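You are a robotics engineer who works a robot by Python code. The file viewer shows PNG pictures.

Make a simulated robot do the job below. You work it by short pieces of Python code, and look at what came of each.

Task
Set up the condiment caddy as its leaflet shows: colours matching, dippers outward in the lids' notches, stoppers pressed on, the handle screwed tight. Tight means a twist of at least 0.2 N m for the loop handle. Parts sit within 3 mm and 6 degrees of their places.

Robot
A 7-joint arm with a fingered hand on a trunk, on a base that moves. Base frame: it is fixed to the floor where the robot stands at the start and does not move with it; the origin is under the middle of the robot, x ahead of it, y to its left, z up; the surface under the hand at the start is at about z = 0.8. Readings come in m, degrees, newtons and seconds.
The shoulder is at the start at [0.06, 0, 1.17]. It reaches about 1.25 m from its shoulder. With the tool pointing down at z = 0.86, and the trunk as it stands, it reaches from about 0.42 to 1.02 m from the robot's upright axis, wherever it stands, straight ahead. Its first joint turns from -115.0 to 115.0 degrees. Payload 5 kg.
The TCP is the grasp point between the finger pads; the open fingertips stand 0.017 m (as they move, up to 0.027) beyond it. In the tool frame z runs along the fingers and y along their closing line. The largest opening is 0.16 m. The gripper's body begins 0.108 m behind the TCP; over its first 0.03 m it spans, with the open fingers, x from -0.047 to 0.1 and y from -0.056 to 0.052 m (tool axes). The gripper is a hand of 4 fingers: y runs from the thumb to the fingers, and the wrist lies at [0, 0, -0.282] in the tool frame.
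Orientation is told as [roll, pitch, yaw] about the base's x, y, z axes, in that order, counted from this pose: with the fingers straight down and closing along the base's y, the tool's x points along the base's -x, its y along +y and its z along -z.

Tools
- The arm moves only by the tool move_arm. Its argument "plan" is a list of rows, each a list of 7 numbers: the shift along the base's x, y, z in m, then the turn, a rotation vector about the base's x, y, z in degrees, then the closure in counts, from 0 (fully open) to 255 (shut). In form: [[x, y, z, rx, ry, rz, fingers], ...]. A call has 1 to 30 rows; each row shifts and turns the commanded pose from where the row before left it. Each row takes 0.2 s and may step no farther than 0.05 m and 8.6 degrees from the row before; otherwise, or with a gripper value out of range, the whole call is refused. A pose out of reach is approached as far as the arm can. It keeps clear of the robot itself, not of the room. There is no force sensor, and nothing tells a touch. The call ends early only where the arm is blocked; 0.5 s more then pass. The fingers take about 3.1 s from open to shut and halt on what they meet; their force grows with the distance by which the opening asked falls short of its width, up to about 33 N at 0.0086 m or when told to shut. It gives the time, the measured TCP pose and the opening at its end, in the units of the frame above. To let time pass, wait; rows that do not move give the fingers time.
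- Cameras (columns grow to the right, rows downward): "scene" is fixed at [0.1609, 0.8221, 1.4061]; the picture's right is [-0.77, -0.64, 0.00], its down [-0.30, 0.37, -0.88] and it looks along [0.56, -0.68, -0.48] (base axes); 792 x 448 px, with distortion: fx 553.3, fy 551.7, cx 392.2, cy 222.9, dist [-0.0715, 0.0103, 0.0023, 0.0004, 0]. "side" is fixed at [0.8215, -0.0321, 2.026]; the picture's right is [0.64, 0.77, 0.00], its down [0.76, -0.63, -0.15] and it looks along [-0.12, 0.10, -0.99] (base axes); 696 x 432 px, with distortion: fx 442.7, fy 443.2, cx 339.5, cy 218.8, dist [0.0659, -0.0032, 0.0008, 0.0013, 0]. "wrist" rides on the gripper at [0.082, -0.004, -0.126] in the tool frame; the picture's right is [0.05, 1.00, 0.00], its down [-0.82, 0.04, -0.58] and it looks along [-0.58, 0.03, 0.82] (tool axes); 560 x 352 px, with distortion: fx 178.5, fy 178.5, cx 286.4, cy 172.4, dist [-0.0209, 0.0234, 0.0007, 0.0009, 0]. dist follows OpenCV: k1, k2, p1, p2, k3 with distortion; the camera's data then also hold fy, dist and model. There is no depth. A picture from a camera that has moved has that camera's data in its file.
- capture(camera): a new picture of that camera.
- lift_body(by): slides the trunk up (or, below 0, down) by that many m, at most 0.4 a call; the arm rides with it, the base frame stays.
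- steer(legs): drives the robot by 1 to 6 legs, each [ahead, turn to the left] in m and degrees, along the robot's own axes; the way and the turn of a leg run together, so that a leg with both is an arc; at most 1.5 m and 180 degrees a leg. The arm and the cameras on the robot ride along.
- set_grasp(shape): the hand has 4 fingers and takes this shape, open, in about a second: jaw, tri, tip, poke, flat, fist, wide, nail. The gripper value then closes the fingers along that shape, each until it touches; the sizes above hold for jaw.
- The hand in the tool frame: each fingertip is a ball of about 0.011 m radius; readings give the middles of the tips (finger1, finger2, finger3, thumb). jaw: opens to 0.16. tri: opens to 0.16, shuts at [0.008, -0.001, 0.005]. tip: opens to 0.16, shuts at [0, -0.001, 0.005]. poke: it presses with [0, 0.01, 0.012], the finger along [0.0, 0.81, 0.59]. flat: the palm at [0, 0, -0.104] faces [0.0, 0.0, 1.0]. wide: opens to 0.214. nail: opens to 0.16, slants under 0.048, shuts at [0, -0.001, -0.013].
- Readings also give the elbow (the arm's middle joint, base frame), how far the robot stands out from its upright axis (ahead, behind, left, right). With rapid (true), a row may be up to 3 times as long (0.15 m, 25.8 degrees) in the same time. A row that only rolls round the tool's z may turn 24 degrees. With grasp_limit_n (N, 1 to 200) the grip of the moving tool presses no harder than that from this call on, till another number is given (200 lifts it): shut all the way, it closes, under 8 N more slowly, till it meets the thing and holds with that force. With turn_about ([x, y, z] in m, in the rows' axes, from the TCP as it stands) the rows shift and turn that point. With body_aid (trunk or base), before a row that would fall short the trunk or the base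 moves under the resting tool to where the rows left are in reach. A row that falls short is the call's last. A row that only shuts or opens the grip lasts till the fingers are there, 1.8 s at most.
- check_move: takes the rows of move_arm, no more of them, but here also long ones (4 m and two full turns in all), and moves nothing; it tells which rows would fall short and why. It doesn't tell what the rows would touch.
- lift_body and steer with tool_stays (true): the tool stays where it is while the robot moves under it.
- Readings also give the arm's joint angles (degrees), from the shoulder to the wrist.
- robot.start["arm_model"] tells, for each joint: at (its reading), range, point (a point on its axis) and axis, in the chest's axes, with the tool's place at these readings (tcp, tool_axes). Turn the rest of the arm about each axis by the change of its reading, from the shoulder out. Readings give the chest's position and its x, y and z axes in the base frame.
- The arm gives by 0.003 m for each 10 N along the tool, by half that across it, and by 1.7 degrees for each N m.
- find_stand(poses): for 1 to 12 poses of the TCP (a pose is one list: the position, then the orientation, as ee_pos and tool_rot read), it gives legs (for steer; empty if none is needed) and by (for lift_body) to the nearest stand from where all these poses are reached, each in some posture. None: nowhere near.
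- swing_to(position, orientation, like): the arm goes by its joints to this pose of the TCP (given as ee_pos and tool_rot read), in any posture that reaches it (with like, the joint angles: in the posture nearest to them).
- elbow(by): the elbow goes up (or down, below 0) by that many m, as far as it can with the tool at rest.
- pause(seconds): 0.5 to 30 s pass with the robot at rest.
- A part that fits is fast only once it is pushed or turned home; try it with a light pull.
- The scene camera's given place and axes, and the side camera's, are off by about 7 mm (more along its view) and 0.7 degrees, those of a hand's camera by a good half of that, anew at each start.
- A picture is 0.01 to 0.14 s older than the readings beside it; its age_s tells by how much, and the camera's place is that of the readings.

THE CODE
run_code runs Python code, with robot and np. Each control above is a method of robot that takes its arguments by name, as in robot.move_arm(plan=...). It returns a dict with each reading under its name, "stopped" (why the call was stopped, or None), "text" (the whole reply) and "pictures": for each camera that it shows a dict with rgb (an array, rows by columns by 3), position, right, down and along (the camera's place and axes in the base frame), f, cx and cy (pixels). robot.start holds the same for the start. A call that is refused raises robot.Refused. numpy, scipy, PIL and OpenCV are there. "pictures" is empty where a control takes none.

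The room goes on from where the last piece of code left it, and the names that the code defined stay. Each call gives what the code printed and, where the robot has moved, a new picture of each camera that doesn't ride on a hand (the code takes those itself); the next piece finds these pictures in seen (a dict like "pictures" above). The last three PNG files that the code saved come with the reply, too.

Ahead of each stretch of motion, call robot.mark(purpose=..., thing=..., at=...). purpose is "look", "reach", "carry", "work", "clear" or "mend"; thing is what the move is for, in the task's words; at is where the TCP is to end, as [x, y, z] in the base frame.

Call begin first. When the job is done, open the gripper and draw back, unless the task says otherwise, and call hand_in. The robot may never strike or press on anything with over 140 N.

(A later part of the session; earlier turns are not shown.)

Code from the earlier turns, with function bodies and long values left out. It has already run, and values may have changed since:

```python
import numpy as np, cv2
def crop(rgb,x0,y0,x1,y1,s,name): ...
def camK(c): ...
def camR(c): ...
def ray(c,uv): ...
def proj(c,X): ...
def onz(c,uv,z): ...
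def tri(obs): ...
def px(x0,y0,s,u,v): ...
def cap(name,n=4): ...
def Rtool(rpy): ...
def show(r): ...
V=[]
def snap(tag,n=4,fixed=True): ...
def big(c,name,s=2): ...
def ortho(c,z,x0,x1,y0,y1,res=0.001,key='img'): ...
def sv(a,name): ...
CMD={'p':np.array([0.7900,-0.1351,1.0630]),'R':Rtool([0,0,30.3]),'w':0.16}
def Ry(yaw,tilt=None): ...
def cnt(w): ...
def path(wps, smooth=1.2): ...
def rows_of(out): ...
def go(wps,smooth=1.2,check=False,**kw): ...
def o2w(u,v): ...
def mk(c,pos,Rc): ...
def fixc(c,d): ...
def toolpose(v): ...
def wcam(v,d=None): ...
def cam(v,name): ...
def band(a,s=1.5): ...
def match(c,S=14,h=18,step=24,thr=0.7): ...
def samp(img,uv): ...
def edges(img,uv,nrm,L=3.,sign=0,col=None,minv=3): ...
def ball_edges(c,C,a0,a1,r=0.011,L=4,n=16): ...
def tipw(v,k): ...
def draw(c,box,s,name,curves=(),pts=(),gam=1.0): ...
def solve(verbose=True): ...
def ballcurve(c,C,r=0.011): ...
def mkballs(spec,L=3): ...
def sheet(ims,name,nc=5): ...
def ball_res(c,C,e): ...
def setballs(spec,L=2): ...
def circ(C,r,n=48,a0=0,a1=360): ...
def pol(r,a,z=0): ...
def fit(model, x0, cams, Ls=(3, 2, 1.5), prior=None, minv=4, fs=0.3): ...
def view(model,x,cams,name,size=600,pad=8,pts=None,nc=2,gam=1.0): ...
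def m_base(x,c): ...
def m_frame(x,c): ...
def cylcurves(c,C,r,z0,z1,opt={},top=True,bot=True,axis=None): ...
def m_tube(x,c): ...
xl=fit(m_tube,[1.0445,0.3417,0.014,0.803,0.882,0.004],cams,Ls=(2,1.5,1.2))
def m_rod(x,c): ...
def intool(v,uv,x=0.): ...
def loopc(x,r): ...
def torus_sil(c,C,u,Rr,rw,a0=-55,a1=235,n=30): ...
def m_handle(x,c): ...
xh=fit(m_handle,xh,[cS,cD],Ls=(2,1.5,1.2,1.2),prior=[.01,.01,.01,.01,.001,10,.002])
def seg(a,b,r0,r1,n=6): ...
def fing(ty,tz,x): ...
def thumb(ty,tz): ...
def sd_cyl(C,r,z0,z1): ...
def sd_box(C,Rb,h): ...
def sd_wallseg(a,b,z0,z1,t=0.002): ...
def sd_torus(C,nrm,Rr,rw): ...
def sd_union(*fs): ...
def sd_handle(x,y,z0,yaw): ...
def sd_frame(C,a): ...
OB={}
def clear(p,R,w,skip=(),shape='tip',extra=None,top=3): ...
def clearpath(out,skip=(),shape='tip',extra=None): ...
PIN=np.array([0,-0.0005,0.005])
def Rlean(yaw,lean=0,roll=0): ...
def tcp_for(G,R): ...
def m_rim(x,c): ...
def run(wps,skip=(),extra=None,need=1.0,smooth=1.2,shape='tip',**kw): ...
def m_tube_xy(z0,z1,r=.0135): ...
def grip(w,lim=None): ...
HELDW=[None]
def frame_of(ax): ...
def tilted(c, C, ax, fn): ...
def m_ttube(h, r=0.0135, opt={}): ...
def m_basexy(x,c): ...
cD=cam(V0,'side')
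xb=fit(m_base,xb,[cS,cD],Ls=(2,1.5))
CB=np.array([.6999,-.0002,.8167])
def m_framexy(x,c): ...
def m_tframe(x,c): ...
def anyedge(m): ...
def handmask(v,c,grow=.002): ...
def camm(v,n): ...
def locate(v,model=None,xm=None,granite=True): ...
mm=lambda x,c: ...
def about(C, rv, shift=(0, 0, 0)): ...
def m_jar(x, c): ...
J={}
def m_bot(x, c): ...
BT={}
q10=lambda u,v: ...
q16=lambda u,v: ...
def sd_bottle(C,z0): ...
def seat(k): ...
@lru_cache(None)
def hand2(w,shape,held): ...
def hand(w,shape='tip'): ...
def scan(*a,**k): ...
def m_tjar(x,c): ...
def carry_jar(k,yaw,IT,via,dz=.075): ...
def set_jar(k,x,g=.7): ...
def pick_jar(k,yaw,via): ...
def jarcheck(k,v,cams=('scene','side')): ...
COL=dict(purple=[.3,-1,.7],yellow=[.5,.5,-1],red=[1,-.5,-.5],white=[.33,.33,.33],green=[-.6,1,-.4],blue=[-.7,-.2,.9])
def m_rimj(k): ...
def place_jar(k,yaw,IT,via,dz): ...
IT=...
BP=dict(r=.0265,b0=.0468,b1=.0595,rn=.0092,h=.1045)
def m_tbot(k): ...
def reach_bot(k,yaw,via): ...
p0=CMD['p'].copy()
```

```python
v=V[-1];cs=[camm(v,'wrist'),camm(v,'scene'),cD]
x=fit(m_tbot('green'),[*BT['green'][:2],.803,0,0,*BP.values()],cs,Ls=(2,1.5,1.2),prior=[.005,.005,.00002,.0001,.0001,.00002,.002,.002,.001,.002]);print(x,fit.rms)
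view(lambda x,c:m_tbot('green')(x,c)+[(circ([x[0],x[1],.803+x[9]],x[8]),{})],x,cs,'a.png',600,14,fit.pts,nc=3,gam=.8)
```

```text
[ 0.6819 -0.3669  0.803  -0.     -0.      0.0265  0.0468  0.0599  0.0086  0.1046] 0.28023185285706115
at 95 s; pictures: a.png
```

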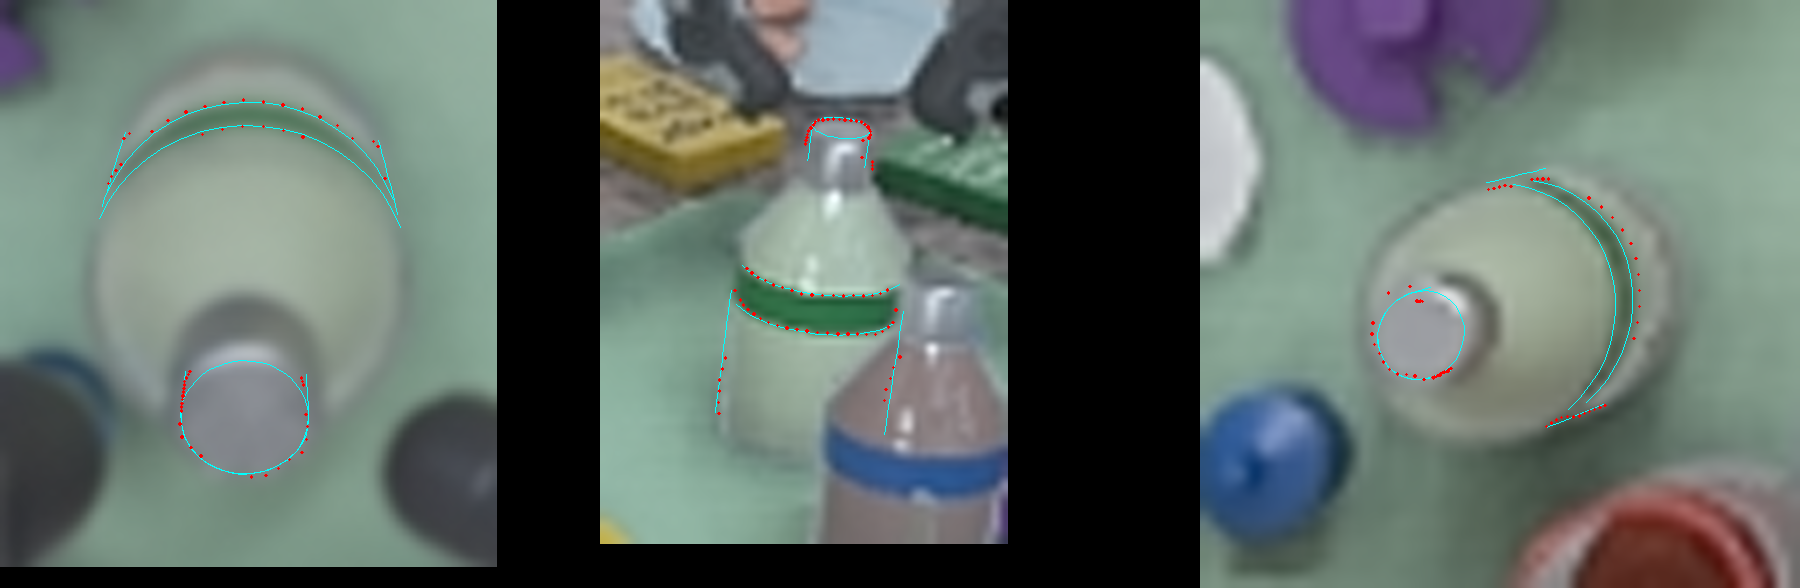

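```python
BP.update(r=.0265,b0=.0468,b1=.0598,rn=.0098,h=.1042)
def m_tbot2(k):
    m=m_tbot(k)
    return lambda x,c:(lambda o:o[:3]+o[5:])(m(x,c))
def grip_bot(k,xy):
    p,R=toolpose(V[-1]);d=np.r_[xy,.8985]-(p+R@PIN);print('shift',d)
    go([dict(p=CMD['p']+d,v=.012)])
    grip(.008,18);HELDW[0]=.019
    v=snap(k+' bottle gripped');locate(v);cs=[camm(v,'wrist'),camm(v,'scene')];p,R=toolpose(v)
    x=fit(m_tbot2(k),[*xy,.803,0,0],cs,Ls=(2,1.5),prior=[.003,.003,.0001,.003,.003]);it=R.T@(x[:3]-p);print(x,fit.rms,'in tool',it)
    return it,view(m_tbot(k),x,cs,None,450,14,gam=.8)
def carry_bot(k,yaw,IT,via,dz):
    ob=OB.pop('bottle '+k)
    held=np.array([[*(IT+pol(.02,a,-z)),.0065] for a in range(0,360,30) for z in(.0065,.03,.055)])
    Rp=Ry(yaw);S=seat(k);Pp=np.array([S[0],S[1],.861])-Rp@IT
    robot.mark(purpose='carry',thing=k+' bottle',at=(Pp+[0,0,-.0443]).tolist())
    p0=CMD['p'].copy()
    r=run([dict(p=p0+[0,0,.025],v=.012),dict(p=p0+[0,0,dz],v=.03)]+via+[dict(p=Pp+[0,0,.04],R=Rp,v=.03),dict(p=Pp,v=.018)],extra=held,skip=['floor'],need=2)
    if r is None: OB['bottle '+k]=ob;return
    v=snap(k+' bottle over ring');locate(v,m_base,xb);cs=[camm(v,'wrist'),camm(v,'scene')];p,R=toolpose(v)
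    x=fit(m_tbot2(k),[*(p+R@IT),0,0],cs,Ls=(3,2,1.5),prior=[.005,.005,.002,.1,.1])
    print(x,fit.rms,'in tool',R.T@(x[:3]-p),'bottom-seat',x[:3]-S)
    return x,view(lambda x,c:m_tbot(k)(x,c)+[(circ(S,.0285),{})],x,cs,None,450,14,gam=.8)
IT,ims=grip_bot('green',[.6819,-.3667])
if np.linalg.norm(IT[:2])<.003:
    o=carry_bot('green',-62,IT,[dict(p=[.71,-.30,1.02],v=.03),dict(p=[.775,-.08,1.02],v=.035),dict(p=[.765,.03,1.015],v=.03)],.09)
    if o: ims+=o[1]
sheet(ims,'a.png',4)
```

```text
shift [ 0.0001 -0.0006 -0.0218]
{'stopped': None, 'time_s': 96.2, 'ee_pos': [0.6826, -0.3656, 0.9051], 'tool_rot': [0.0, 0.1, -62.0], 'grip_width': 0.0346, 'joint angles': [74.9, 37.1, -0.3, 108.3, 0.5, 34.6, -73.3], 'robot x, y, heading': [0.1814, 0.0515, 30.2], 'chest position': [0.1821, 0.0479, 1.1706]}
tips [[0.0301, 0.1227, -0.0123], [-0.0002, 0.0271, 0.0057], [-0.031, 0.1251, -0.015], [0.0, -0.0302, 0.0044]]
err mm [-0.1  1.3  1.4] deg [ 0.09  0.05 -0.  ]
{'stopped': None, 'time_s': 98.3, 'ee_pos': [0.6814, -0.3665, 0.9056], 'tool_rot': [0.1, 0.1, -62.0], 'grip_width': 0.019, 'joint angles': [74.9, 37.1, -0.3, 108.3, 0.5, 34.7, -73.4], 'robot x, y, heading': [0.1814, 0.0515, 30.2], 'chest position': [0.1822, 0.0479, 1.1706]}
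tips [[0.0304, 0.099, 0.003], [0.0014, 0.0177, 0.0051], [-0.0299, 0.0959, 0.0035], [0.0, -0.022, 0.0037]]
view 29 green bottle gripped cam in tool [ 0.0811 -0.0045 -0.1252] [-35.344   -0.0645  86.913 ]
locate 86 granite; [ 1.5  1.1 -1.6] [0.03 0.06 0.04] rms 0.1 tool-cmd [0.4 0.2 0.6] tool-read [ 1.6 -0.2 -1.4]
[ 0.6821 -0.3675  0.8041  0.0002  0.0016] 0.31996478500136855 in tool [-0.0003 -0.0013  0.1001]
23 rows; clear [(11.5, 'frame', 'held', 22), (17.9, 'lid purple', 'held', 0), (19.9, 'jar purple', 'held', 19), (20.9, 'jar red', 'held', 21), (27.0, 'stopper blue', 'held', 0)]
{'stopped': None, 'time_s': 103.3, 'ee_pos': [0.721, 0.0719, 0.9637], 'tool_rot': [0.0, 0.1, -62.0], 'grip_width': 0.0189, 'joint angles': [36.2, 20.8, 5.6, 128.9, -3.8, 30.4, -25.4], 'robot x, y, heading': [0.1814, 0.0515, 30.2], 'chest position': [0.1821, 0.0481, 1.1708]}
tips [[0.0302, 0.0949, 0.0048], [0.0014, 0.0177, 0.0051], [-0.0298, 0.0947, 0.006], [0.0, -0.022, 0.0037]]
err mm [0.9 0.9 2.6] deg [ 0.09  0.05 -0.  ]
view 30 green bottle over ring cam in tool [ 0.0823 -0.0048 -0.1243] [-35.2671   0.0277  86.8984]
locate 120 granite; [0.4 0.4 0.1] [-0.05  0.05  0.06] rms 0.11 tool-cmd [0.7 1.2 1.9] tool-read [-0.2  0.3 -0.7]
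[0.7195 0.0712 0.8631 0.0092 0.0084] 0.2800916180001374 in tool [-0.0004 -0.0016  0.0999] bottom-seat [0.0004 0.0011 0.0144]
at 103 s; pictures: scene, side, a.png
```

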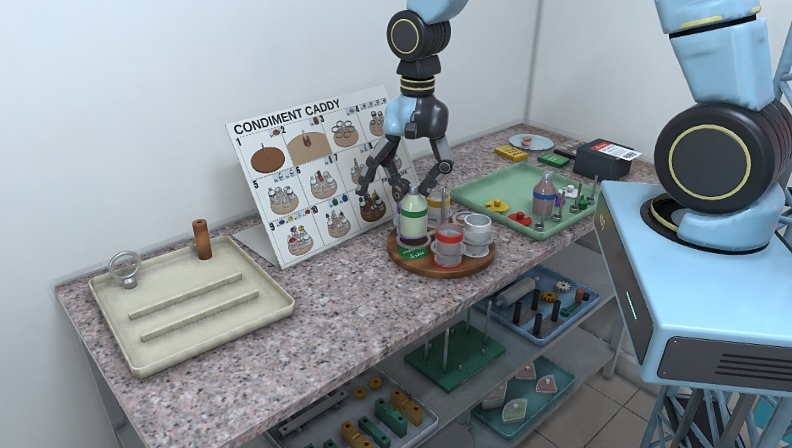

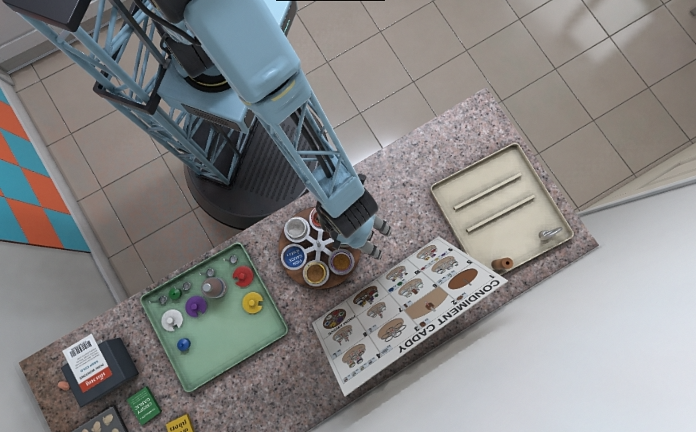

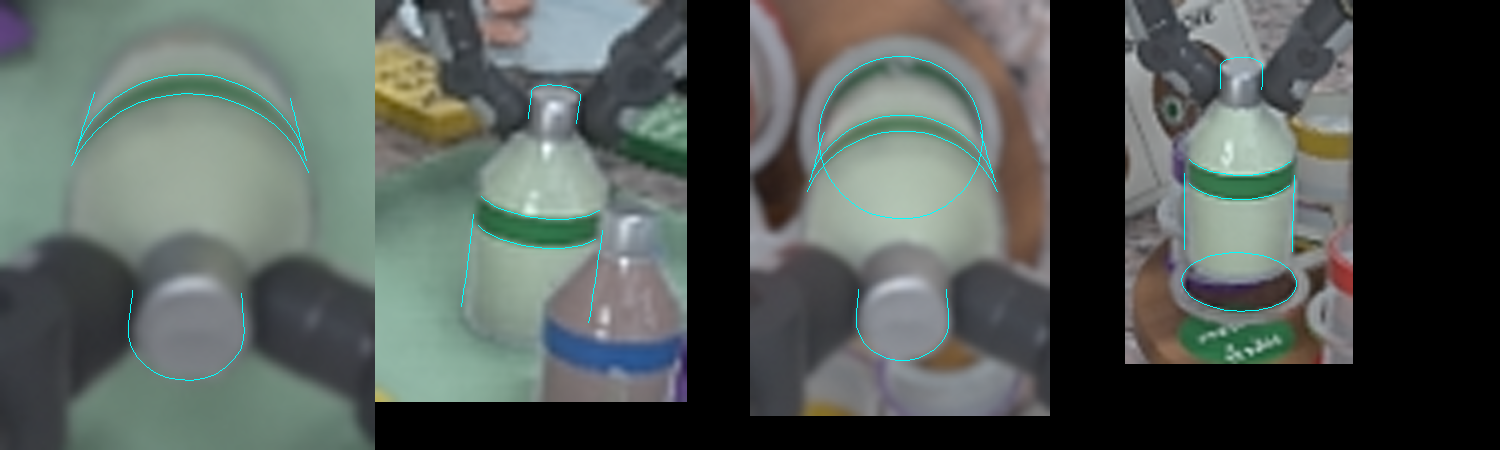

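```python
def set_bot(k,x):
    S=seat(k);mid=x[:3]+.03*np.array([x[3],x[4],1]);p1=CMD['p']+[S[0]-mid[0],S[1]-mid[1],0];dz=.8175-x[2];print('dz',dz)
    go([dict(p=p1+[0,0,-.006],v=.006),dict(p=p1+[0,0,dz+.008],v=.013),dict(p=p1+[0,0,dz],v=.006)])
    robot.mark(purpose='clear',thing=k+' bottle',at=(CMD['p']+[0,0,.05]).tolist())
    grip(.034);HELDW[0]=None
    OB['bottle '+k]=sd_bottle(S,.8167)
    v=snap(k+' bottle set',3);locate(v,m_base,xb);cs=[camm(v,'wrist'),camm(v,'scene')]
    x=fit(m_tbot2(k),[S[0],S[1],.817,0,0],cs,Ls=(2,1.5),prior=[.003,.003,.002,.01,.01]);print('bottle',x,'off',x[:3]-S,fit.rms)
    return x
def reach_bot(k,yaw,via):
    Rg=Ry(yaw);Pg=tcp_for([*BT[k][:2],.8985],Rg)
    robot.mark(purpose='reach',thing=k+' bottle',at=Pg.tolist())
    r=run(via+[dict(p=Pg+[0,0,.06],R=Rg,w=.034),dict(p=Pg+[0,0,.02],v=.02)],need=2)
    if r is None: return
    v=snap('over '+k+' bottle');locate(v);cs=[camm(v,'wrist'),camm(v,'scene'),cD]
    x=fit(m_tbot2(k),[*BT[k][:2],.803,0,0],cs,Ls=(2,1.5,1.2),prior=[.005,.005,.0002,.0001,.0001]);print(k,x,fit.rms)
    view(m_tbot(k),x,cs,'a.png',500,14,nc=3,gam=.8);return x
xj=set_bot('green',o[0])
p0=CMD['p'].copy()
if np.linalg.norm((xj[:3]-seat('green'))[:2])<.003 and abs(xj[2]-.817)<.003:
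    xg=reach_bot('blue',-55,[dict(p=p0+[0,0,.03],v=.02),dict(p=p0+[-.005,-.01,.065],v=.03),dict(p=[.62,-.23,.975],v=.045)])
```

```text
dz -0.04555306370054557
{'stopped': None, 'time_s': 104.6, 'ee_pos': [0.7208, 0.0705, 0.9194], 'tool_rot': [0.0, 0.1, -62.0], 'grip_width': 0.0189, 'joint angles': [35.5, 25.7, 4.7, 129.8, -4.7, 24.7, -24.9], 'robot x, y, heading': [0.1814, 0.0515, 30.2], 'chest position': [0.1821, 0.0482, 1.1708]}
tips [[0.0302, 0.0949, 0.0048], [0.0014, 0.0177, 0.0051], [-0.0298, 0.0947, 0.006], [0.0, -0.022, 0.0037]]
err mm [1.4 0.8 3.8] deg [ 0.09  0.05 -0.  ]
{'stopped': None, 'time_s': 106.1, 'ee_pos': [0.7197, 0.0693, 0.9179], 'tool_rot': [0.1, 0.1, -62.0], 'grip_width': 0.0347, 'joint angles': [35.5, 25.8, 4.7, 129.8, -4.7, 24.5, -24.9], 'robot x, y, heading': [0.1814, 0.0515, 30.2], 'chest position': [0.182, 0.0481, 1.1708]}
tips [[0.0296, 0.1233, -0.0126], [0.0003, 0.0274, 0.0066], [-0.0303, 0.1232, -0.0117], [0.0003, -0.0301, 0.0038]]
view 31 green bottle set cam in tool [ 0.0825 -0.0039 -0.125 ] [-35.28    -0.002   86.9094]
locate 93 granite; [-0.4  0.7 -1.2] [-0.1   0.04  0.01] rms 0.12 tool-cmd [-0.   0.7  1.1] tool-read [-0.3  1.1 -1.3]
bottle [ 0.7184  0.0689  0.8174 -0.0113  0.0123] off [-0.0007 -0.0012 -0.0313] 0.25898468607121194
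15 rows; clear [(6.6, 'bottle green', 'mid', 0), (9.4, 'bottle blue', 'mid', 14), (21.1, 'jar red', 'thumb', 0), (23.5, 'rod', 'mid', 5), (36.7, 'dip2', 'thumb', 14)]
{'stopped': None, 'time_s': 109.5, 'ee_pos': [0.6102, -0.2827, 0.925], 'tool_rot': [-0.1, 0.2, -54.8], 'grip_width': 0.0345, 'joint angles': [76.2, 27.4, 2.4, 124.5, -2.4, 28.4, -76.9], 'robot x, y, heading': [0.1814, 0.0515, 30.2], 'chest position': [0.1817, 0.0486, 1.1697]}
tips [[0.03, 0.1232, -0.0139], [0.0003, 0.0274, 0.0066], [-0.0299, 0.1222, -0.0119], [0.0003, -0.0301, 0.0038]]
err mm [ 1.  -0.2  1.5] deg [0.11 0.2  0.2 ]
view 32 over blue bottle cam in tool [ 0.0816 -0.0058 -0.125 ] [-35.149   -0.0364  87.1612]
locate 71 granite; [ 0.8  1.  -1.2] [-0.09  0.    0.15] rms 0.12 tool-cmd [ 0.3 -0.7  0. ] tool-read [-0.7 -0.5 -1.5]
blue [ 0.6077 -0.283   0.803  -0.      0.    ] 0.3545393574507999
at 110 s; pictures: scene, side, a.png
```

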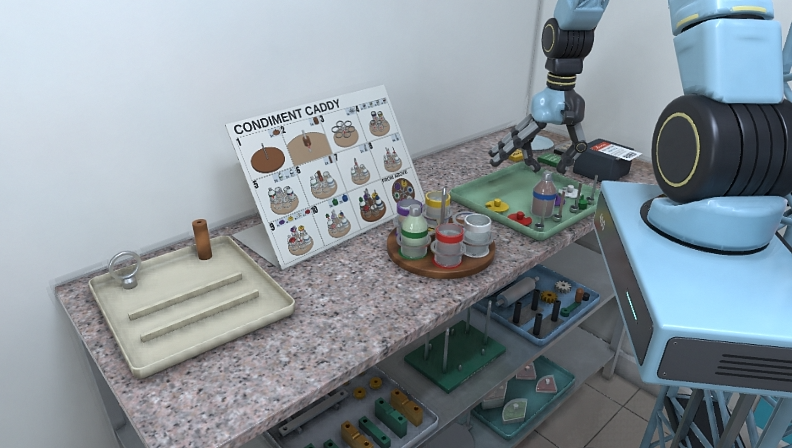

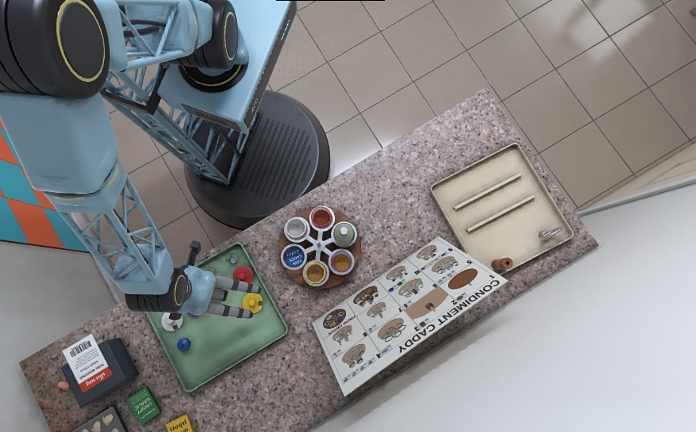

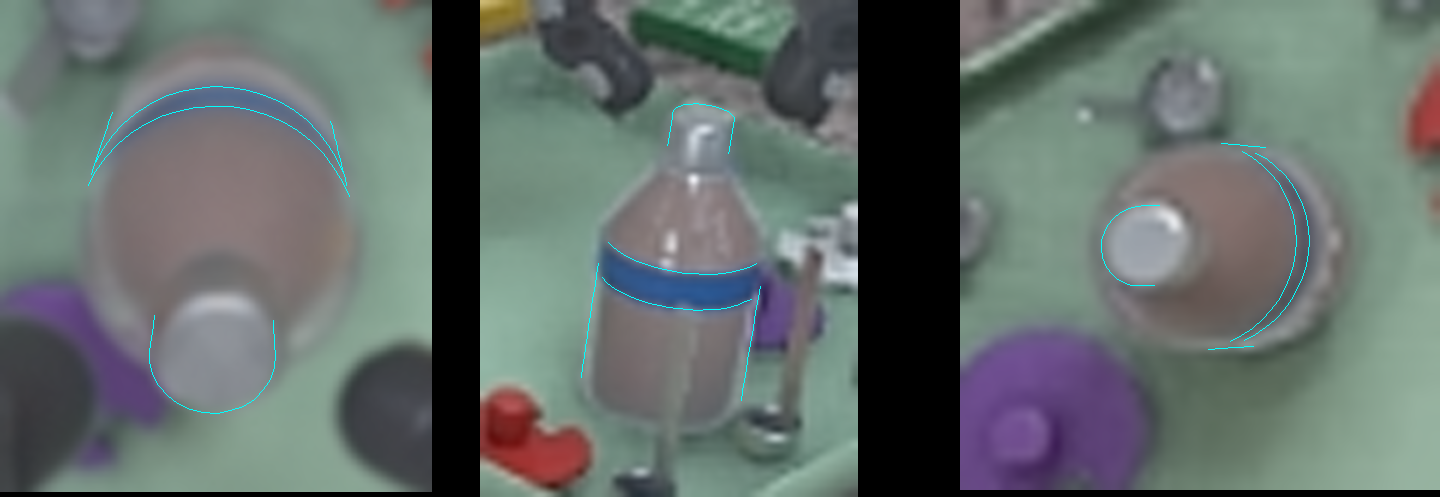

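```python
IT,ims=grip_bot('blue',[.6080,-.2829])
if np.linalg.norm(IT[:2])<.003:
    o=carry_bot('blue',-72,IT,[dict(p=[.635,-.22,1.005],v=.03),dict(p=[.675,-.10,1.01],R=Ry(-70),v=.03)],.085)
    if o:
        ims+=o[1];x=o[0]
        if np.hypot(x[3],x[4])<.03 and np.linalg.norm((x[:3]-seat('blue'))[:2])<.004: xj=set_bot('blue',x)
sheet(ims,'a.png',4)
v=V[-1]
xh=fit(m_handle,xh+[-.001,-.001,0,0,0,0,0],[cam(v,'scene'),cam(v,'side')],Ls=(2,1.5,1.2,1.2),prior=[.01,.01,.002,.001,.001,10,.001]);print(xh,fit.rms)
xl=fit(m_tube,xl,[cam(v,'scene'),cam(v,'side'),wcam(V[3])],Ls=(2,1.5,1.2));print(xl)
OB['handle']=sd_handle(xh[0],xh[1],.803,xh[5]);OB['sleeve']=sd_cyl(xl[:2],.0135,.803,.883)
print('pick',[(y,int(d)) for y,d in scan([*xl[:2],.872],.04,['sleeve']) if d>2])
print('place',[(y,int(d)) for y,d in scan([*CB[:2],.92],.04,['rod']) if d>2])
```

```text
shift [-0.0011  0.0005 -0.02  ]
{'stopped': None, 'time_s': 110.5, 'ee_pos': [0.6076, -0.2823, 0.9061], 'tool_rot': [-0.1, 0.4, -54.8], 'grip_width': 0.0345, 'joint angles': [76.2, 29.4, 2.2, 124.9, -2.6, 26.1, -76.8], 'robot x, y, heading': [0.1814, 0.0515, 30.2], 'chest position': [0.1818, 0.0487, 1.1697]}
tips [[0.03, 0.1232, -0.0139], [0.0003, 0.0274, 0.0066], [-0.0299, 0.1222, -0.0119], [0.0003, -0.0301, 0.0038]]
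err mm [-0.6 -0.3  2.6] deg [0.27 0.31 0.2 ]
{'stopped': None, 'time_s': 111.8, 'ee_pos': [0.6078, -0.2826, 0.9056], 'tool_rot': [-0.1, 0.4, -54.8], 'grip_width': 0.0167, 'joint angles': [76.2, 29.4, 2.2, 124.9, -2.6, 26.0, -76.8], 'robot x, y, heading': [0.1814, 0.0515, 30.2], 'chest position': [0.1819, 0.0486, 1.1697]}
tips [[0.0304, 0.1131, -0.0063], [0.0002, 0.0193, 0.0062], [-0.0302, 0.1134, -0.0058], [0.0, -0.0198, 0.0029]]
view 33 blue bottle gripped cam in tool [ 0.0822 -0.0049 -0.1245] [-35.4139   0.0212  87.0568]
locate 45 granite; [ 0.4  1.1 -1.9] [-0.12  0.02  0.01] rms 0.15 tool-cmd [-0.5 -0.2 -0.2] tool-read [-0.2  0.4 -2.3]
[ 0.6075 -0.2829  0.803   0.0002  0.    ] 0.2836649525638411 in tool [-0.0008 -0.0003  0.1003]
16 rows; clear [(8.2, 'dip2', 'held', 0), (11.5, 'frame', 'held', 15), (18.2, 'lid purple', 'held', 0), (20.2, 'jar white', 'held', 14), (20.2, 'jar yellow', 'held', 14)]
{'stopped': None, 'time_s': 115.5, 'ee_pos': [0.6784, -0.0694, 0.9635], 'tool_rot': [-0.1, 0.3, -71.8], 'grip_width': 0.0167, 'joint angles': [51.9, 19.5, 3.2, 131.2, -1.8, 29.7, -35.0], 'robot x, y, heading': [0.1814, 0.0515, 30.2], 'chest position': [0.1821, 0.0487, 1.1697]}
tips [[0.0309, 0.0945, 0.0044], [0.0002, 0.0193, 0.0062], [-0.0297, 0.095, 0.0041], [0.0, -0.0198, 0.0029]]
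err mm [-1.5  0.5  2.2] deg [0.25 0.19 0.2 ]
view 34 blue bottle over ring cam in tool [ 0.08   -0.0044 -0.125 ] [-35.2697  -0.0568  87.1764]
locate 66 granite; [ 0.6  1.6 -1.1] [-0.02 -0.02  0.13] rms 0.17 tool-cmd [-1.  -0.2  1. ] tool-read [ 0.5 -0.6 -1.2]
[ 0.6778 -0.0713  0.8619  0.0149  0.0154] 0.2011061401662939 in tool [-0.0013 -0.0012  0.1003] bottom-seat [-0.0021 -0.0006  0.0132]
dz -0.0444076292363802
{'stopped': None, 'time_s': 117.5, 'ee_pos': [0.681, -0.0723, 0.9193], 'tool_rot': [0.0, -0.1, -72.0], 'grip_width': 0.0168, 'joint angles': [50.9, 24.6, 2.3, 131.8, -2.6, 23.6, -34.1], 'robot x, y, heading': [0.1814, 0.0515, 30.2], 'chest position': [0.1818, 0.0487, 1.1697]}
tips [[0.0309, 0.0945, 0.0044], [0.0002, 0.0193, 0.0062], [-0.0297, 0.095, 0.0041], [0.0, -0.0198, 0.0029]]
err mm [-0.5 -2.6  2.4] deg [-0.1  -0.03 -0.  ]
{'stopped': None, 'time_s': 119.2, 'ee_pos': [0.6816, -0.0713, 0.9173], 'tool_rot': [0.0, -0.1, -72.0], 'grip_width': 0.0357, 'joint angles': [50.8, 24.8, 2.3, 131.7, -2.6, 23.5, -34.1], 'robot x, y, heading': [0.1814, 0.0515, 30.2], 'chest position': [0.1818, 0.0488, 1.1697]}
tips [[0.0299, 0.1234, -0.0134], [0.0, 0.0278, 0.0057], [-0.0298, 0.1236, -0.0137], [-0.0002, -0.0305, 0.0038]]
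view 35 blue bottle set cam in tool [ 0.0815 -0.0059 -0.1246] [-35.2767  -0.0599  87.0296]
locate 54 granite; [ 1.8  2.3 -0.3] [-0.03 -0.04  0.18] rms 0.15 tool-cmd [ 0.1 -0.5 -0.2] tool-read [-0.   1.1 -0.7]
bottle [ 0.6802 -0.0714  0.817   0.0043  0.0011] off [ 0.0004 -0.0007 -0.0317] 0.32480577252330667
[ 1.065   0.4935  0.8488  0.0266  0.0028 81.6926  0.0129] 0.2593774778045028
[1.0438 0.3414 0.0133 0.8037 0.8829 0.0039]
pick [(-270, 5), (-260, 11), (-230, 4), (-30, 13), (-20, 8), (-10, 20), (0, 11), (10, 10), (20, 16), (30, 16), (40, 2), (90, 5)]
place [(-270, 24), (-260, 24), (-250, 24), (-240, 22), (-230, 12), (-220, 4), (-210, 4), (-200, 10), (-190, 9), (-180, 3), (-170, 5), (-160, 13), (-150, 24), (-140, 24), (-130, 24), (-120, 24), (-110, 24), (-100, 24), (-90, 24), (-80, 24), (-70, 24), (-60, 23), (-50, 12), (-40, 5), (-30, 4), (-20, 10), (-10, 10), (0, 4), (10, 5), (20, 13), (30, 23), (40, 24), (50, 24), (60, 24), (70, 24), (80, 24), (90, 24)]
at 119 s; pictures: scene, side, a.png
```

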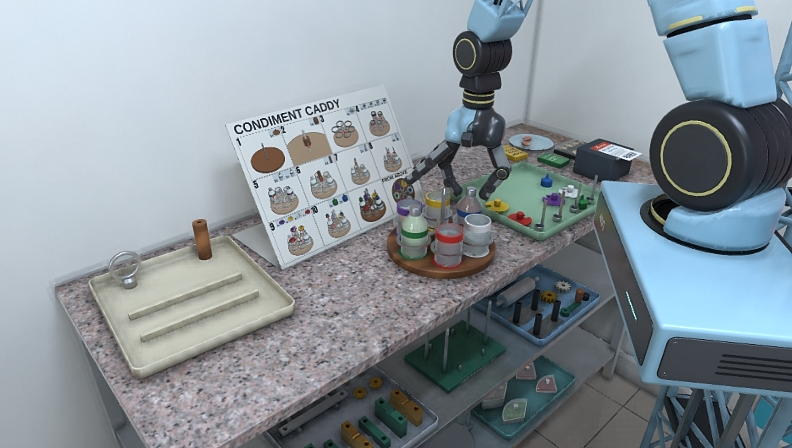

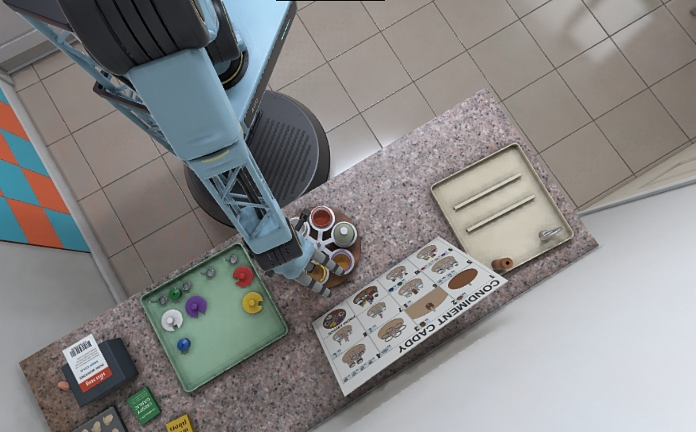

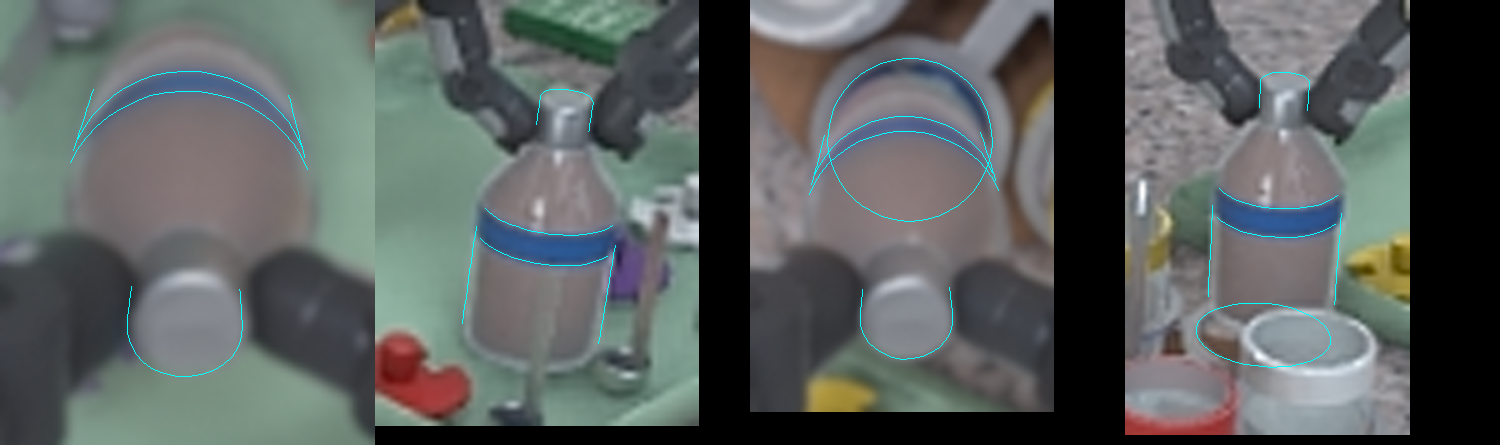

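```python
Rg=Ry(-10);Pg=tcp_for([*xl[:2],.870],Rg)+[.001,.0005,0]
robot.mark(purpose='reach',thing='long sleeve',at=Pg.tolist())
p0=CMD['p'].copy()
r=run([dict(p=p0+[0,0,.03],v=.02),dict(p=p0+[0,.005,.07],v=.03),dict(p=[.76,.2,.99],R=Ry(-40),w=.04,v=.045),dict(p=[.90,.36,.97],R=Ry(-12),v=.045),dict(p=Pg+[-.005,.008,.06],R=Rg,v=.035),dict(p=Pg+[0,0,.025],v=.02)],need=3)
v=snap('over sleeve');locate(v);cs=[camm(v,'wrist'),camm(v,'scene')]
x=fit(m_tube_xy(.803,.883,.0134),xl[:2],cs[:1],Ls=(3,2,1.5));print(x,fit.rms,fit(m_tube_xy(.803,.883,.0134),xl[:2],cs,Ls=(3,2,1.5)))
view(m_tube_xy(.803,.883,.0134),x,cs,'a.png',500,20,gam=.8)
```

```text
21 rows; clear [(6.4, 'bottle blue', 'thumb', 0), (10.3, 'leaflet', 'thumb', 17), (10.3, 'sleeve', 'thumb', 20), (21.8, 'jar yellow', 'mid', 0), (31.3, 'wall', 'palm', 20)]
{'stopped': None, 'time_s': 124.0, 'ee_pos': [1.0447, 0.3431, 0.9024], 'tool_rot': [0.2, 0.0, -10.1], 'grip_width': 0.0404, 'joint angles': [22.4, 59.1, 19.4, 65.8, -19.5, 58.1, -51.1], 'robot x, y, heading': [0.1814, 0.0515, 30.2], 'chest position': [0.1817, 0.0488, 1.1695]}
tips [[0.0299, 0.1234, -0.0134], [0.0005, 0.0309, 0.006], [-0.0306, 0.124, -0.0152], [-0.0002, -0.0326, 0.0042]]
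err mm [-0.2  0.7  2.4] deg [ 0.2  -0.03 -0.1 ]
view 36 over sleeve cam in tool [ 0.0813 -0.0054 -0.1217] [-35.2907  -0.0215  87.1315]
locate 1 granite; [-0.4  1.9  0. ] [0.01 0.   0.01] rms 0.05 tool-cmd [-0.1  0.9 -0.9] tool-read [ 0.1  0.2 -3.3]
[1.0429 0.3417] 0.3749559405277062 [1.043  0.3416]
at 124 s; pictures: scene, side, a.png
```

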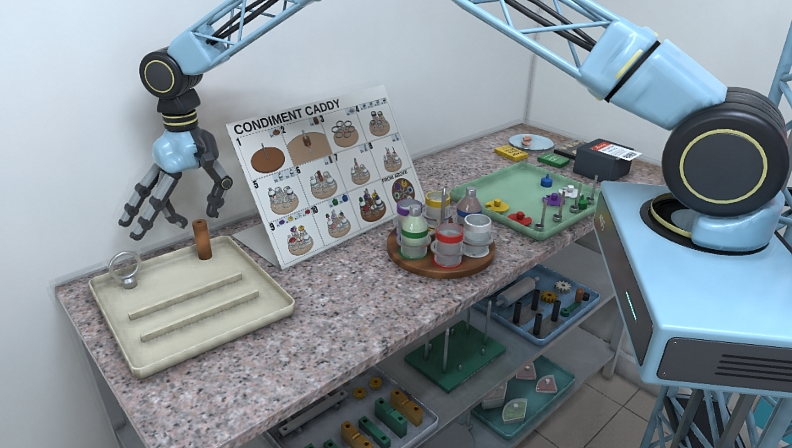

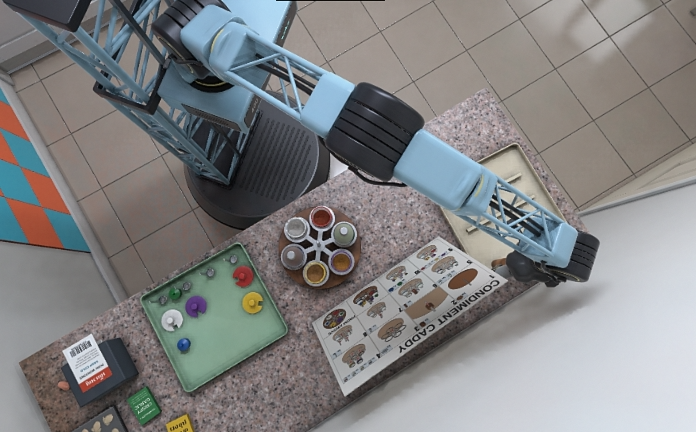

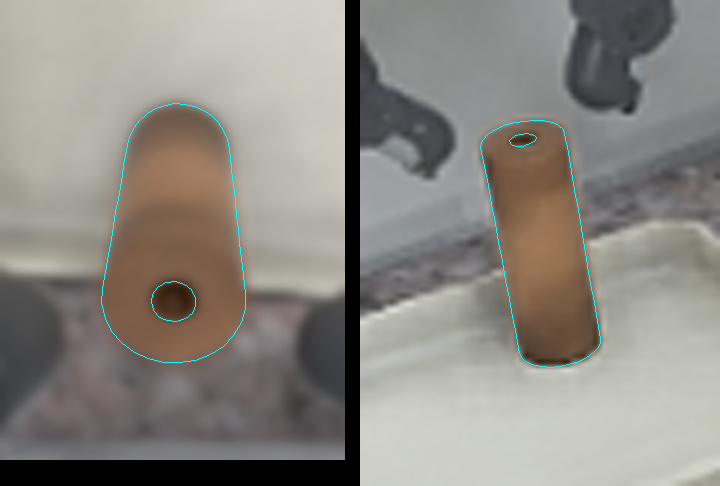

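```python
p,R=toolpose(v);d=np.r_[1.0433,.3415,.870]-(p+R@PIN);print(d)
go([dict(p=CMD['p']+d,v=.013)])
grip(.014,16);HELDW[0]=.023
v=snap('sleeve gripped');locate(v);cs=[camm(v,'wrist'),camm(v,'scene')];p,R=toolpose(v)
mt=m_ttube(.0795,.0134)
x=fit(mt,[1.0433,.3415,.8035,0,0],cs,Ls=(2,1.5),prior=[.003,.003,.001,.03,.03]);IT=R.T@(x[:3]-p);print(x,fit.rms,IT)
ims=view(mt,x,cs,None,450,14,gam=.8)
del OB['sleeve']
held=np.array([[*(IT-[0,0,z]),.0135] for z in np.linspace(.012,.07,6)])
Rp=Ry(-62);Pp=np.array([CB[0],CB[1],.949])-Rp@IT
robot.mark(purpose='carry',thing='long sleeve',at=(Pp+[0,0,-.098]).tolist())
p0=CMD['p'].copy()
r=run([dict(p=p0+[0,0,.02],v=.012),dict(p=p0+[-.008,.008,.055],v=.025),dict(p=[.92,.365,.98],R=Ry(-14),v=.035),dict(p=[.79,.22,1.04],R=Ry(-38)),dict(p=Pp+[.008,.025,.02],R=Rp,v=.035),dict(p=Pp,v=.015)],extra=held,skip=['floor'],need=2)
v=snap('sleeve over rod');locate(v);cs=[camm(v,'wrist'),camm(v,'scene')];p,R=toolpose(v)
x=fit(mt,[*(p+R@IT),0,0],cs,Ls=(3,2,1.5),prior=[.003,.003,.002,.1,.1]);print(x,fit.rms,R.T@(x[:3]-p))
ims+=view(lambda x,c:mt(x,c)+cylcurves(c,CB[:2],.0038,.9,.94),x,cs,None,600,14,gam=.8);sheet(ims,'a.png',4)
print('base',fit(m_basexy,[*CB,14.48],[cam(v,'scene')],Ls=(2,1.5),prior=[.002,.002,.0002,.1]),'rod',fit(lambda x,c:cylcurves(c,x[:2],x[2],.90,.937,{},False,False),[*CB[:2],.0038],[cs[1]],Ls=(1.5,1.5),prior=[.001,.001,.001]))
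```

```text
[-0.0014 -0.0013 -0.0241]
{'stopped': None, 'time_s': 125.1, 'ee_pos': [1.0434, 0.3406, 0.8774], 'tool_rot': [0.2, -0.1, -10.1], 'grip_width': 0.0404, 'joint angles': [22.3, 60.3, 19.0, 66.5, -19.7, 56.1, -50.9], 'robot x, y, heading': [0.1814, 0.0515, 30.2], 'chest position': [0.1819, 0.0488, 1.1694]}
tips [[0.0299, 0.1234, -0.0134], [0.0005, 0.0309, 0.006], [-0.0306, 0.124, -0.0152], [-0.0002, -0.0326, 0.0042]]
err mm [-0.1 -0.5  1.5] deg [ 0.18 -0.13 -0.1 ]
{'stopped': None, 'time_s': 126.4, 'ee_pos': [1.0433, 0.3407, 0.8773], 'tool_rot': [0.2, 0.0, -10.1], 'grip_width': 0.0218, 'joint angles': [22.3, 60.3, 19.0, 66.5, -19.7, 56.1, -50.9], 'robot x, y, heading': [0.1814, 0.0515, 30.2], 'chest position': [0.1819, 0.0489, 1.1694]}
tips [[0.0305, 0.1106, -0.0029], [-0.0002, 0.0202, 0.0062], [-0.03, 0.1143, -0.007], [0.0, -0.0241, 0.0039]]
view 37 sleeve gripped cam in tool [ 0.0812 -0.0038 -0.124 ] [-35.362   -0.004   87.0524]
locate 0 granite; [0. 0. 0.] [0. 0. 0.] rms 0.0 tool-cmd [ 1.  -0.4  0.5] tool-read [ 1.1 -0.  -0.9]
[1.0447 0.3385 0.8025 0.0174 0.012 ] 0.22496709317769611 [-0.0005 -0.0023  0.0738]
22 rows; clear [(6.5, 'rod', 'held', 21), (10.9, 'rimL', 'held', 0), (15.0, 'leaflet', 'thumb', 4), (21.5, 'handle', 'idle', 0), (32.5, 'wall', 'palm', 0)]
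{'stopped': None, 'time_s': 131.2, 'ee_pos': [0.7015, 0.0008, 1.0249], 'tool_rot': [0.1, 0.2, -61.8], 'grip_width': 0.0215, 'joint angles': [45.5, 13.6, 6.2, 128.8, -2.0, 37.7, -35.8], 'robot x, y, heading': [0.1814, 0.0515, 30.2], 'chest position': [0.1812, 0.0499, 1.1699]}
tips [[0.0304, 0.0959, 0.0045], [-0.0002, 0.0202, 0.0062], [-0.0302, 0.0951, 0.0041], [-0.0002, -0.0233, 0.0038]]
err mm [-0.2 -0.6  2.1] deg [0.22 0.01 0.2 ]
view 38 sleeve over rod cam in tool [ 0.0801 -0.0042 -0.1246] [-35.2675   0.0268  87.1444]
locate 129 granite; [-0.1  2.5 -0.5] [-0.04 -0.08  0.16] rms 0.1 tool-cmd [ 0.4 -0.   1.1] tool-read [ 0.6  0.6 -0.9]
[ 0.698   0.0025  0.9523  0.0502 -0.0236] 0.1606694162389433 [ 0.0028 -0.0033  0.0716]
base [ 0.7001 -0.0008  0.8167 13.6293] rod [ 0.6998 -0.0002  0.0044]
at 131 s; pictures: scene, side, a.png
```

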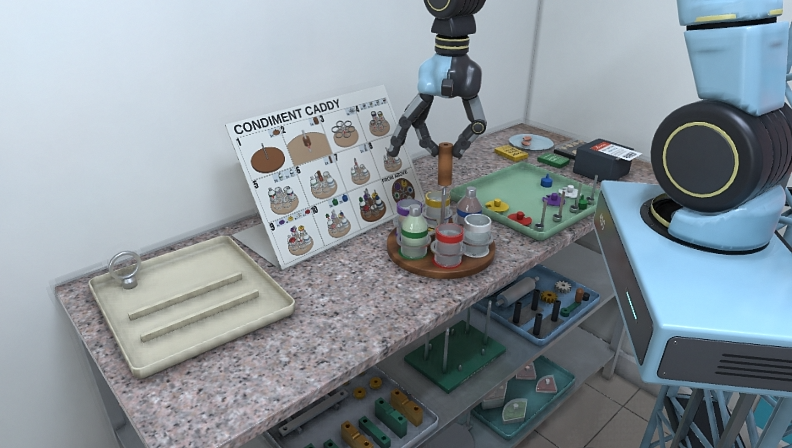

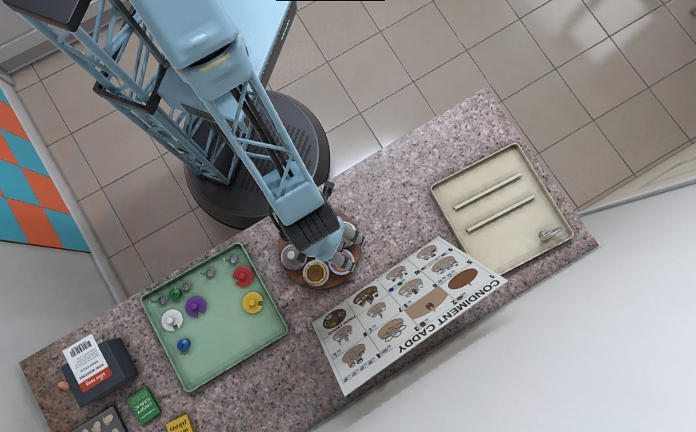

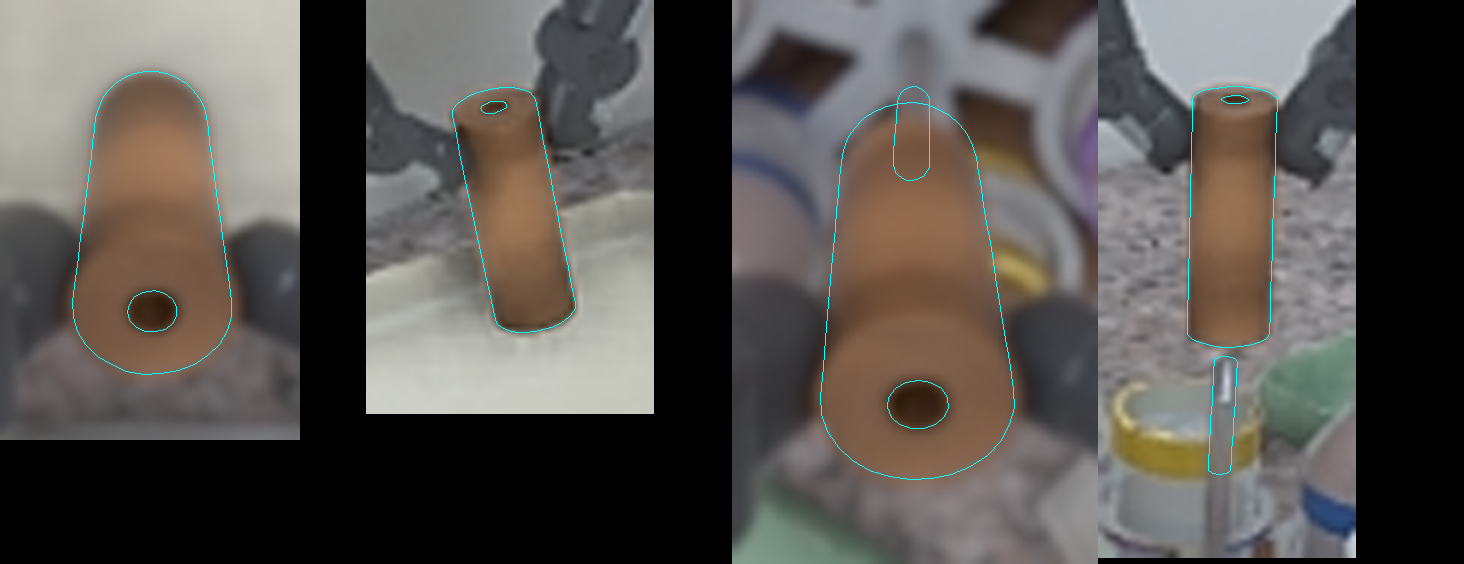

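```python
mt2=m_ttube(.0795,.0134,{'col':[-1,0.2,0.8]})
ims=[]
for vv in(V[-2],V[-1]):
    cs=[camm(vv,'wrist'),camm(vv,'scene')];p,R=toolpose(vv)
    x=fit(mt2,[*(p+R@IT),0,0],cs,Ls=(3,2,1.5),prior=[.003,.003,.002,.1,.1]);print(x,fit.rms,'bottom',R.T@(x[:3]-p),'top',R.T@(x[:3]+.0795*np.array([x[3],x[4],1])-p))
    ims.append(draw(cs[0],[260,105,312,190],10,None,[q for q,o in mt2(x,cs[0])],fit.pts[0],.8))
u=proj(cs[1],x[:3]);ims.append(draw(cs[1],[u[0]-20,u[1]-50,u[0]+20,u[1]+35],10,None,[q for q,o in mt2(x,cs[1])+cylcurves(cs[1],CB[:2],.0038,.88,.94)],fit.pts[1],.8))
sheet(ims,'a.png',3)
```

```text
[1.0452 0.3384 0.8029 0.0068 0.0142] 0.15162527612108465 bottom [-0.0011 -0.0024  0.0734] top [-0.0015 -0.0009 -0.0061]
[0.6994 0.0004 0.9523 0.0331 0.0023] 0.2867099268832297 bottom [ 0.0003 -0.0031  0.0716] top [-0.0006 -0.0004 -0.0078]
at 131 s; pictures: a.png
```

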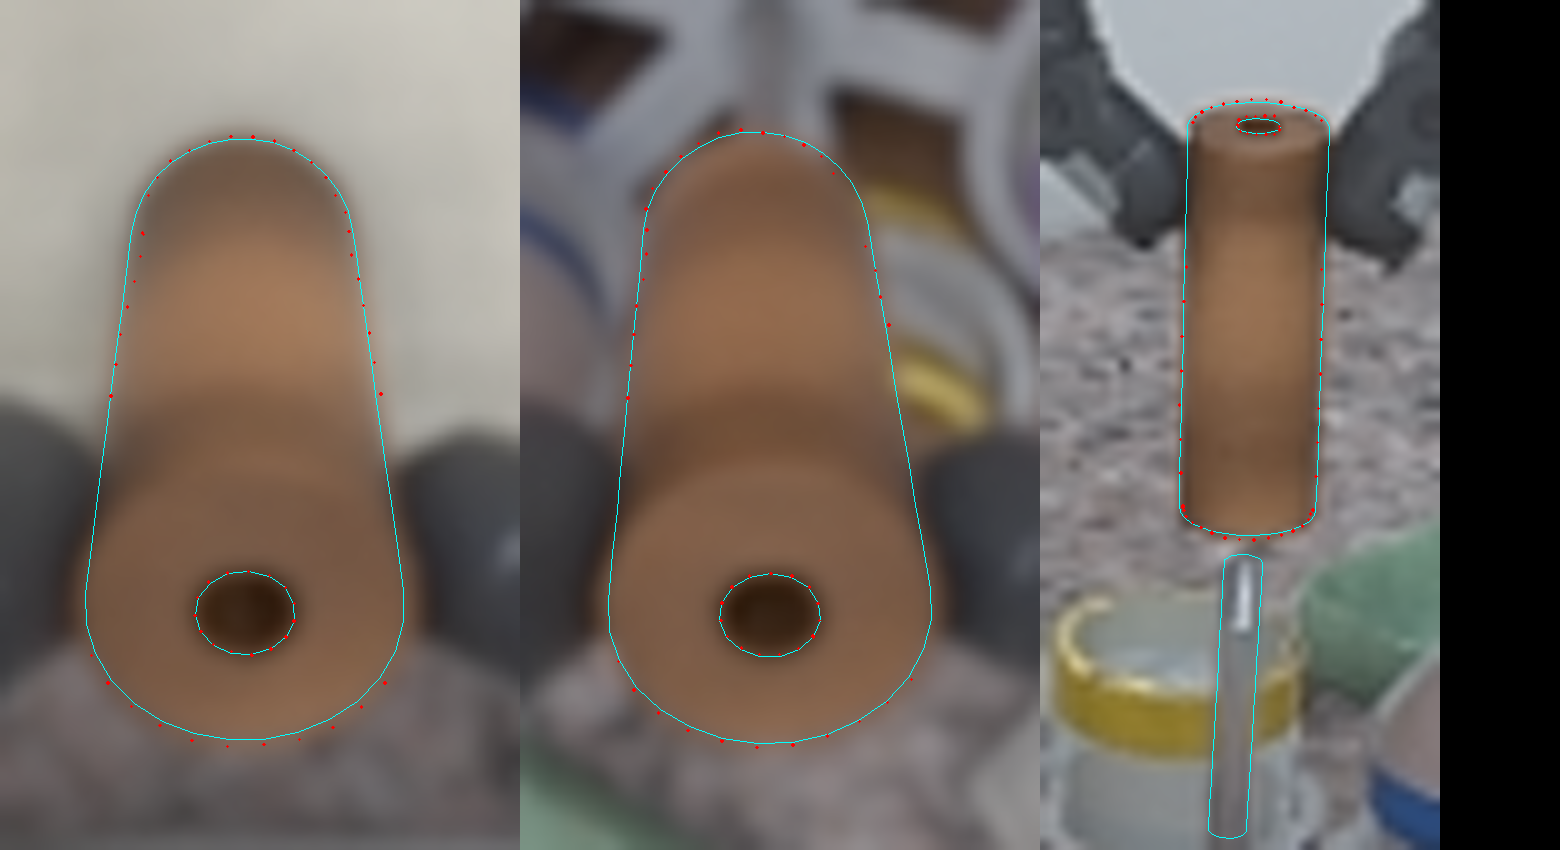

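```python
p1,R1=about(x[:3],[.002,-.033,0],[.0005,-.0006,-.007])
go([dict(p=p1,R=R1,v=.005,a=1.5)])
v=snap('sleeve at tip');locate(v);cs=[camm(v,'wrist'),camm(v,'scene')];p,R=toolpose(v)
x=fit(mt2,[*CB[:2],.945,0,0],cs,Ls=(3,2,1.5),prior=[.003,.003,.002,.1,.1]);print(x,fit.rms,'bottom',R.T@(x[:3]-p))
ims=[draw(cs[0],[260,95,312,180],10,None,[q for q,o in mt2(x,cs[0])+cylcurves(cs[0],CB[:2],.0038,.851,.94)],(),.8)]
u=proj(cs[1],x[:3]);ims.append(draw(cs[1],[u[0]-20,u[1]-50,u[0]+20,u[1]+35],10,None,[q for q,o in mt2(x,cs[1])+cylcurves(cs[1],CB[:2],.0038,.88,.94)],(),.8))
sheet(ims,'a.png',3)
```

```text
{'stopped': None, 'time_s': 132.3, 'ee_pos': [0.7001, 0.0006, 1.018], 'tool_rot': [1.5, -0.4, -61.7], 'grip_width': 0.0215, 'joint angles': [45.8, 13.6, 6.2, 130.3, -1.7, 34.7, -36.3], 'robot x, y, heading': [0.1814, 0.0515, 30.2], 'chest position': [0.1812, 0.0498, 1.1699]}
tips [[0.0304, 0.0959, 0.0045], [-0.0002, 0.0202, 0.0062], [-0.0302, 0.0951, 0.0041], [-0.0002, -0.0233, 0.0038]]
err mm [ 0.2 -0.   2.1] deg [0.24 0.38 0.31]
view 39 sleeve at tip cam in tool [ 0.0826 -0.0047 -0.1234] [-35.4263   0.0124  87.1591]
locate 127 granite; [ 0.6  0.3 -0.3] [-0.03 -0.06  0.1 ] rms 0.11 tool-cmd [ 0.1 -0.   0.3] tool-read [-0.1 -0.  -1.8]
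[ 0.6991 -0.0003  0.9445  0.0078  0.0026] 0.2684704089914048 bottom [ 0.0004 -0.0032  0.0716]
at 132 s; pictures: scene, side, a.png
```

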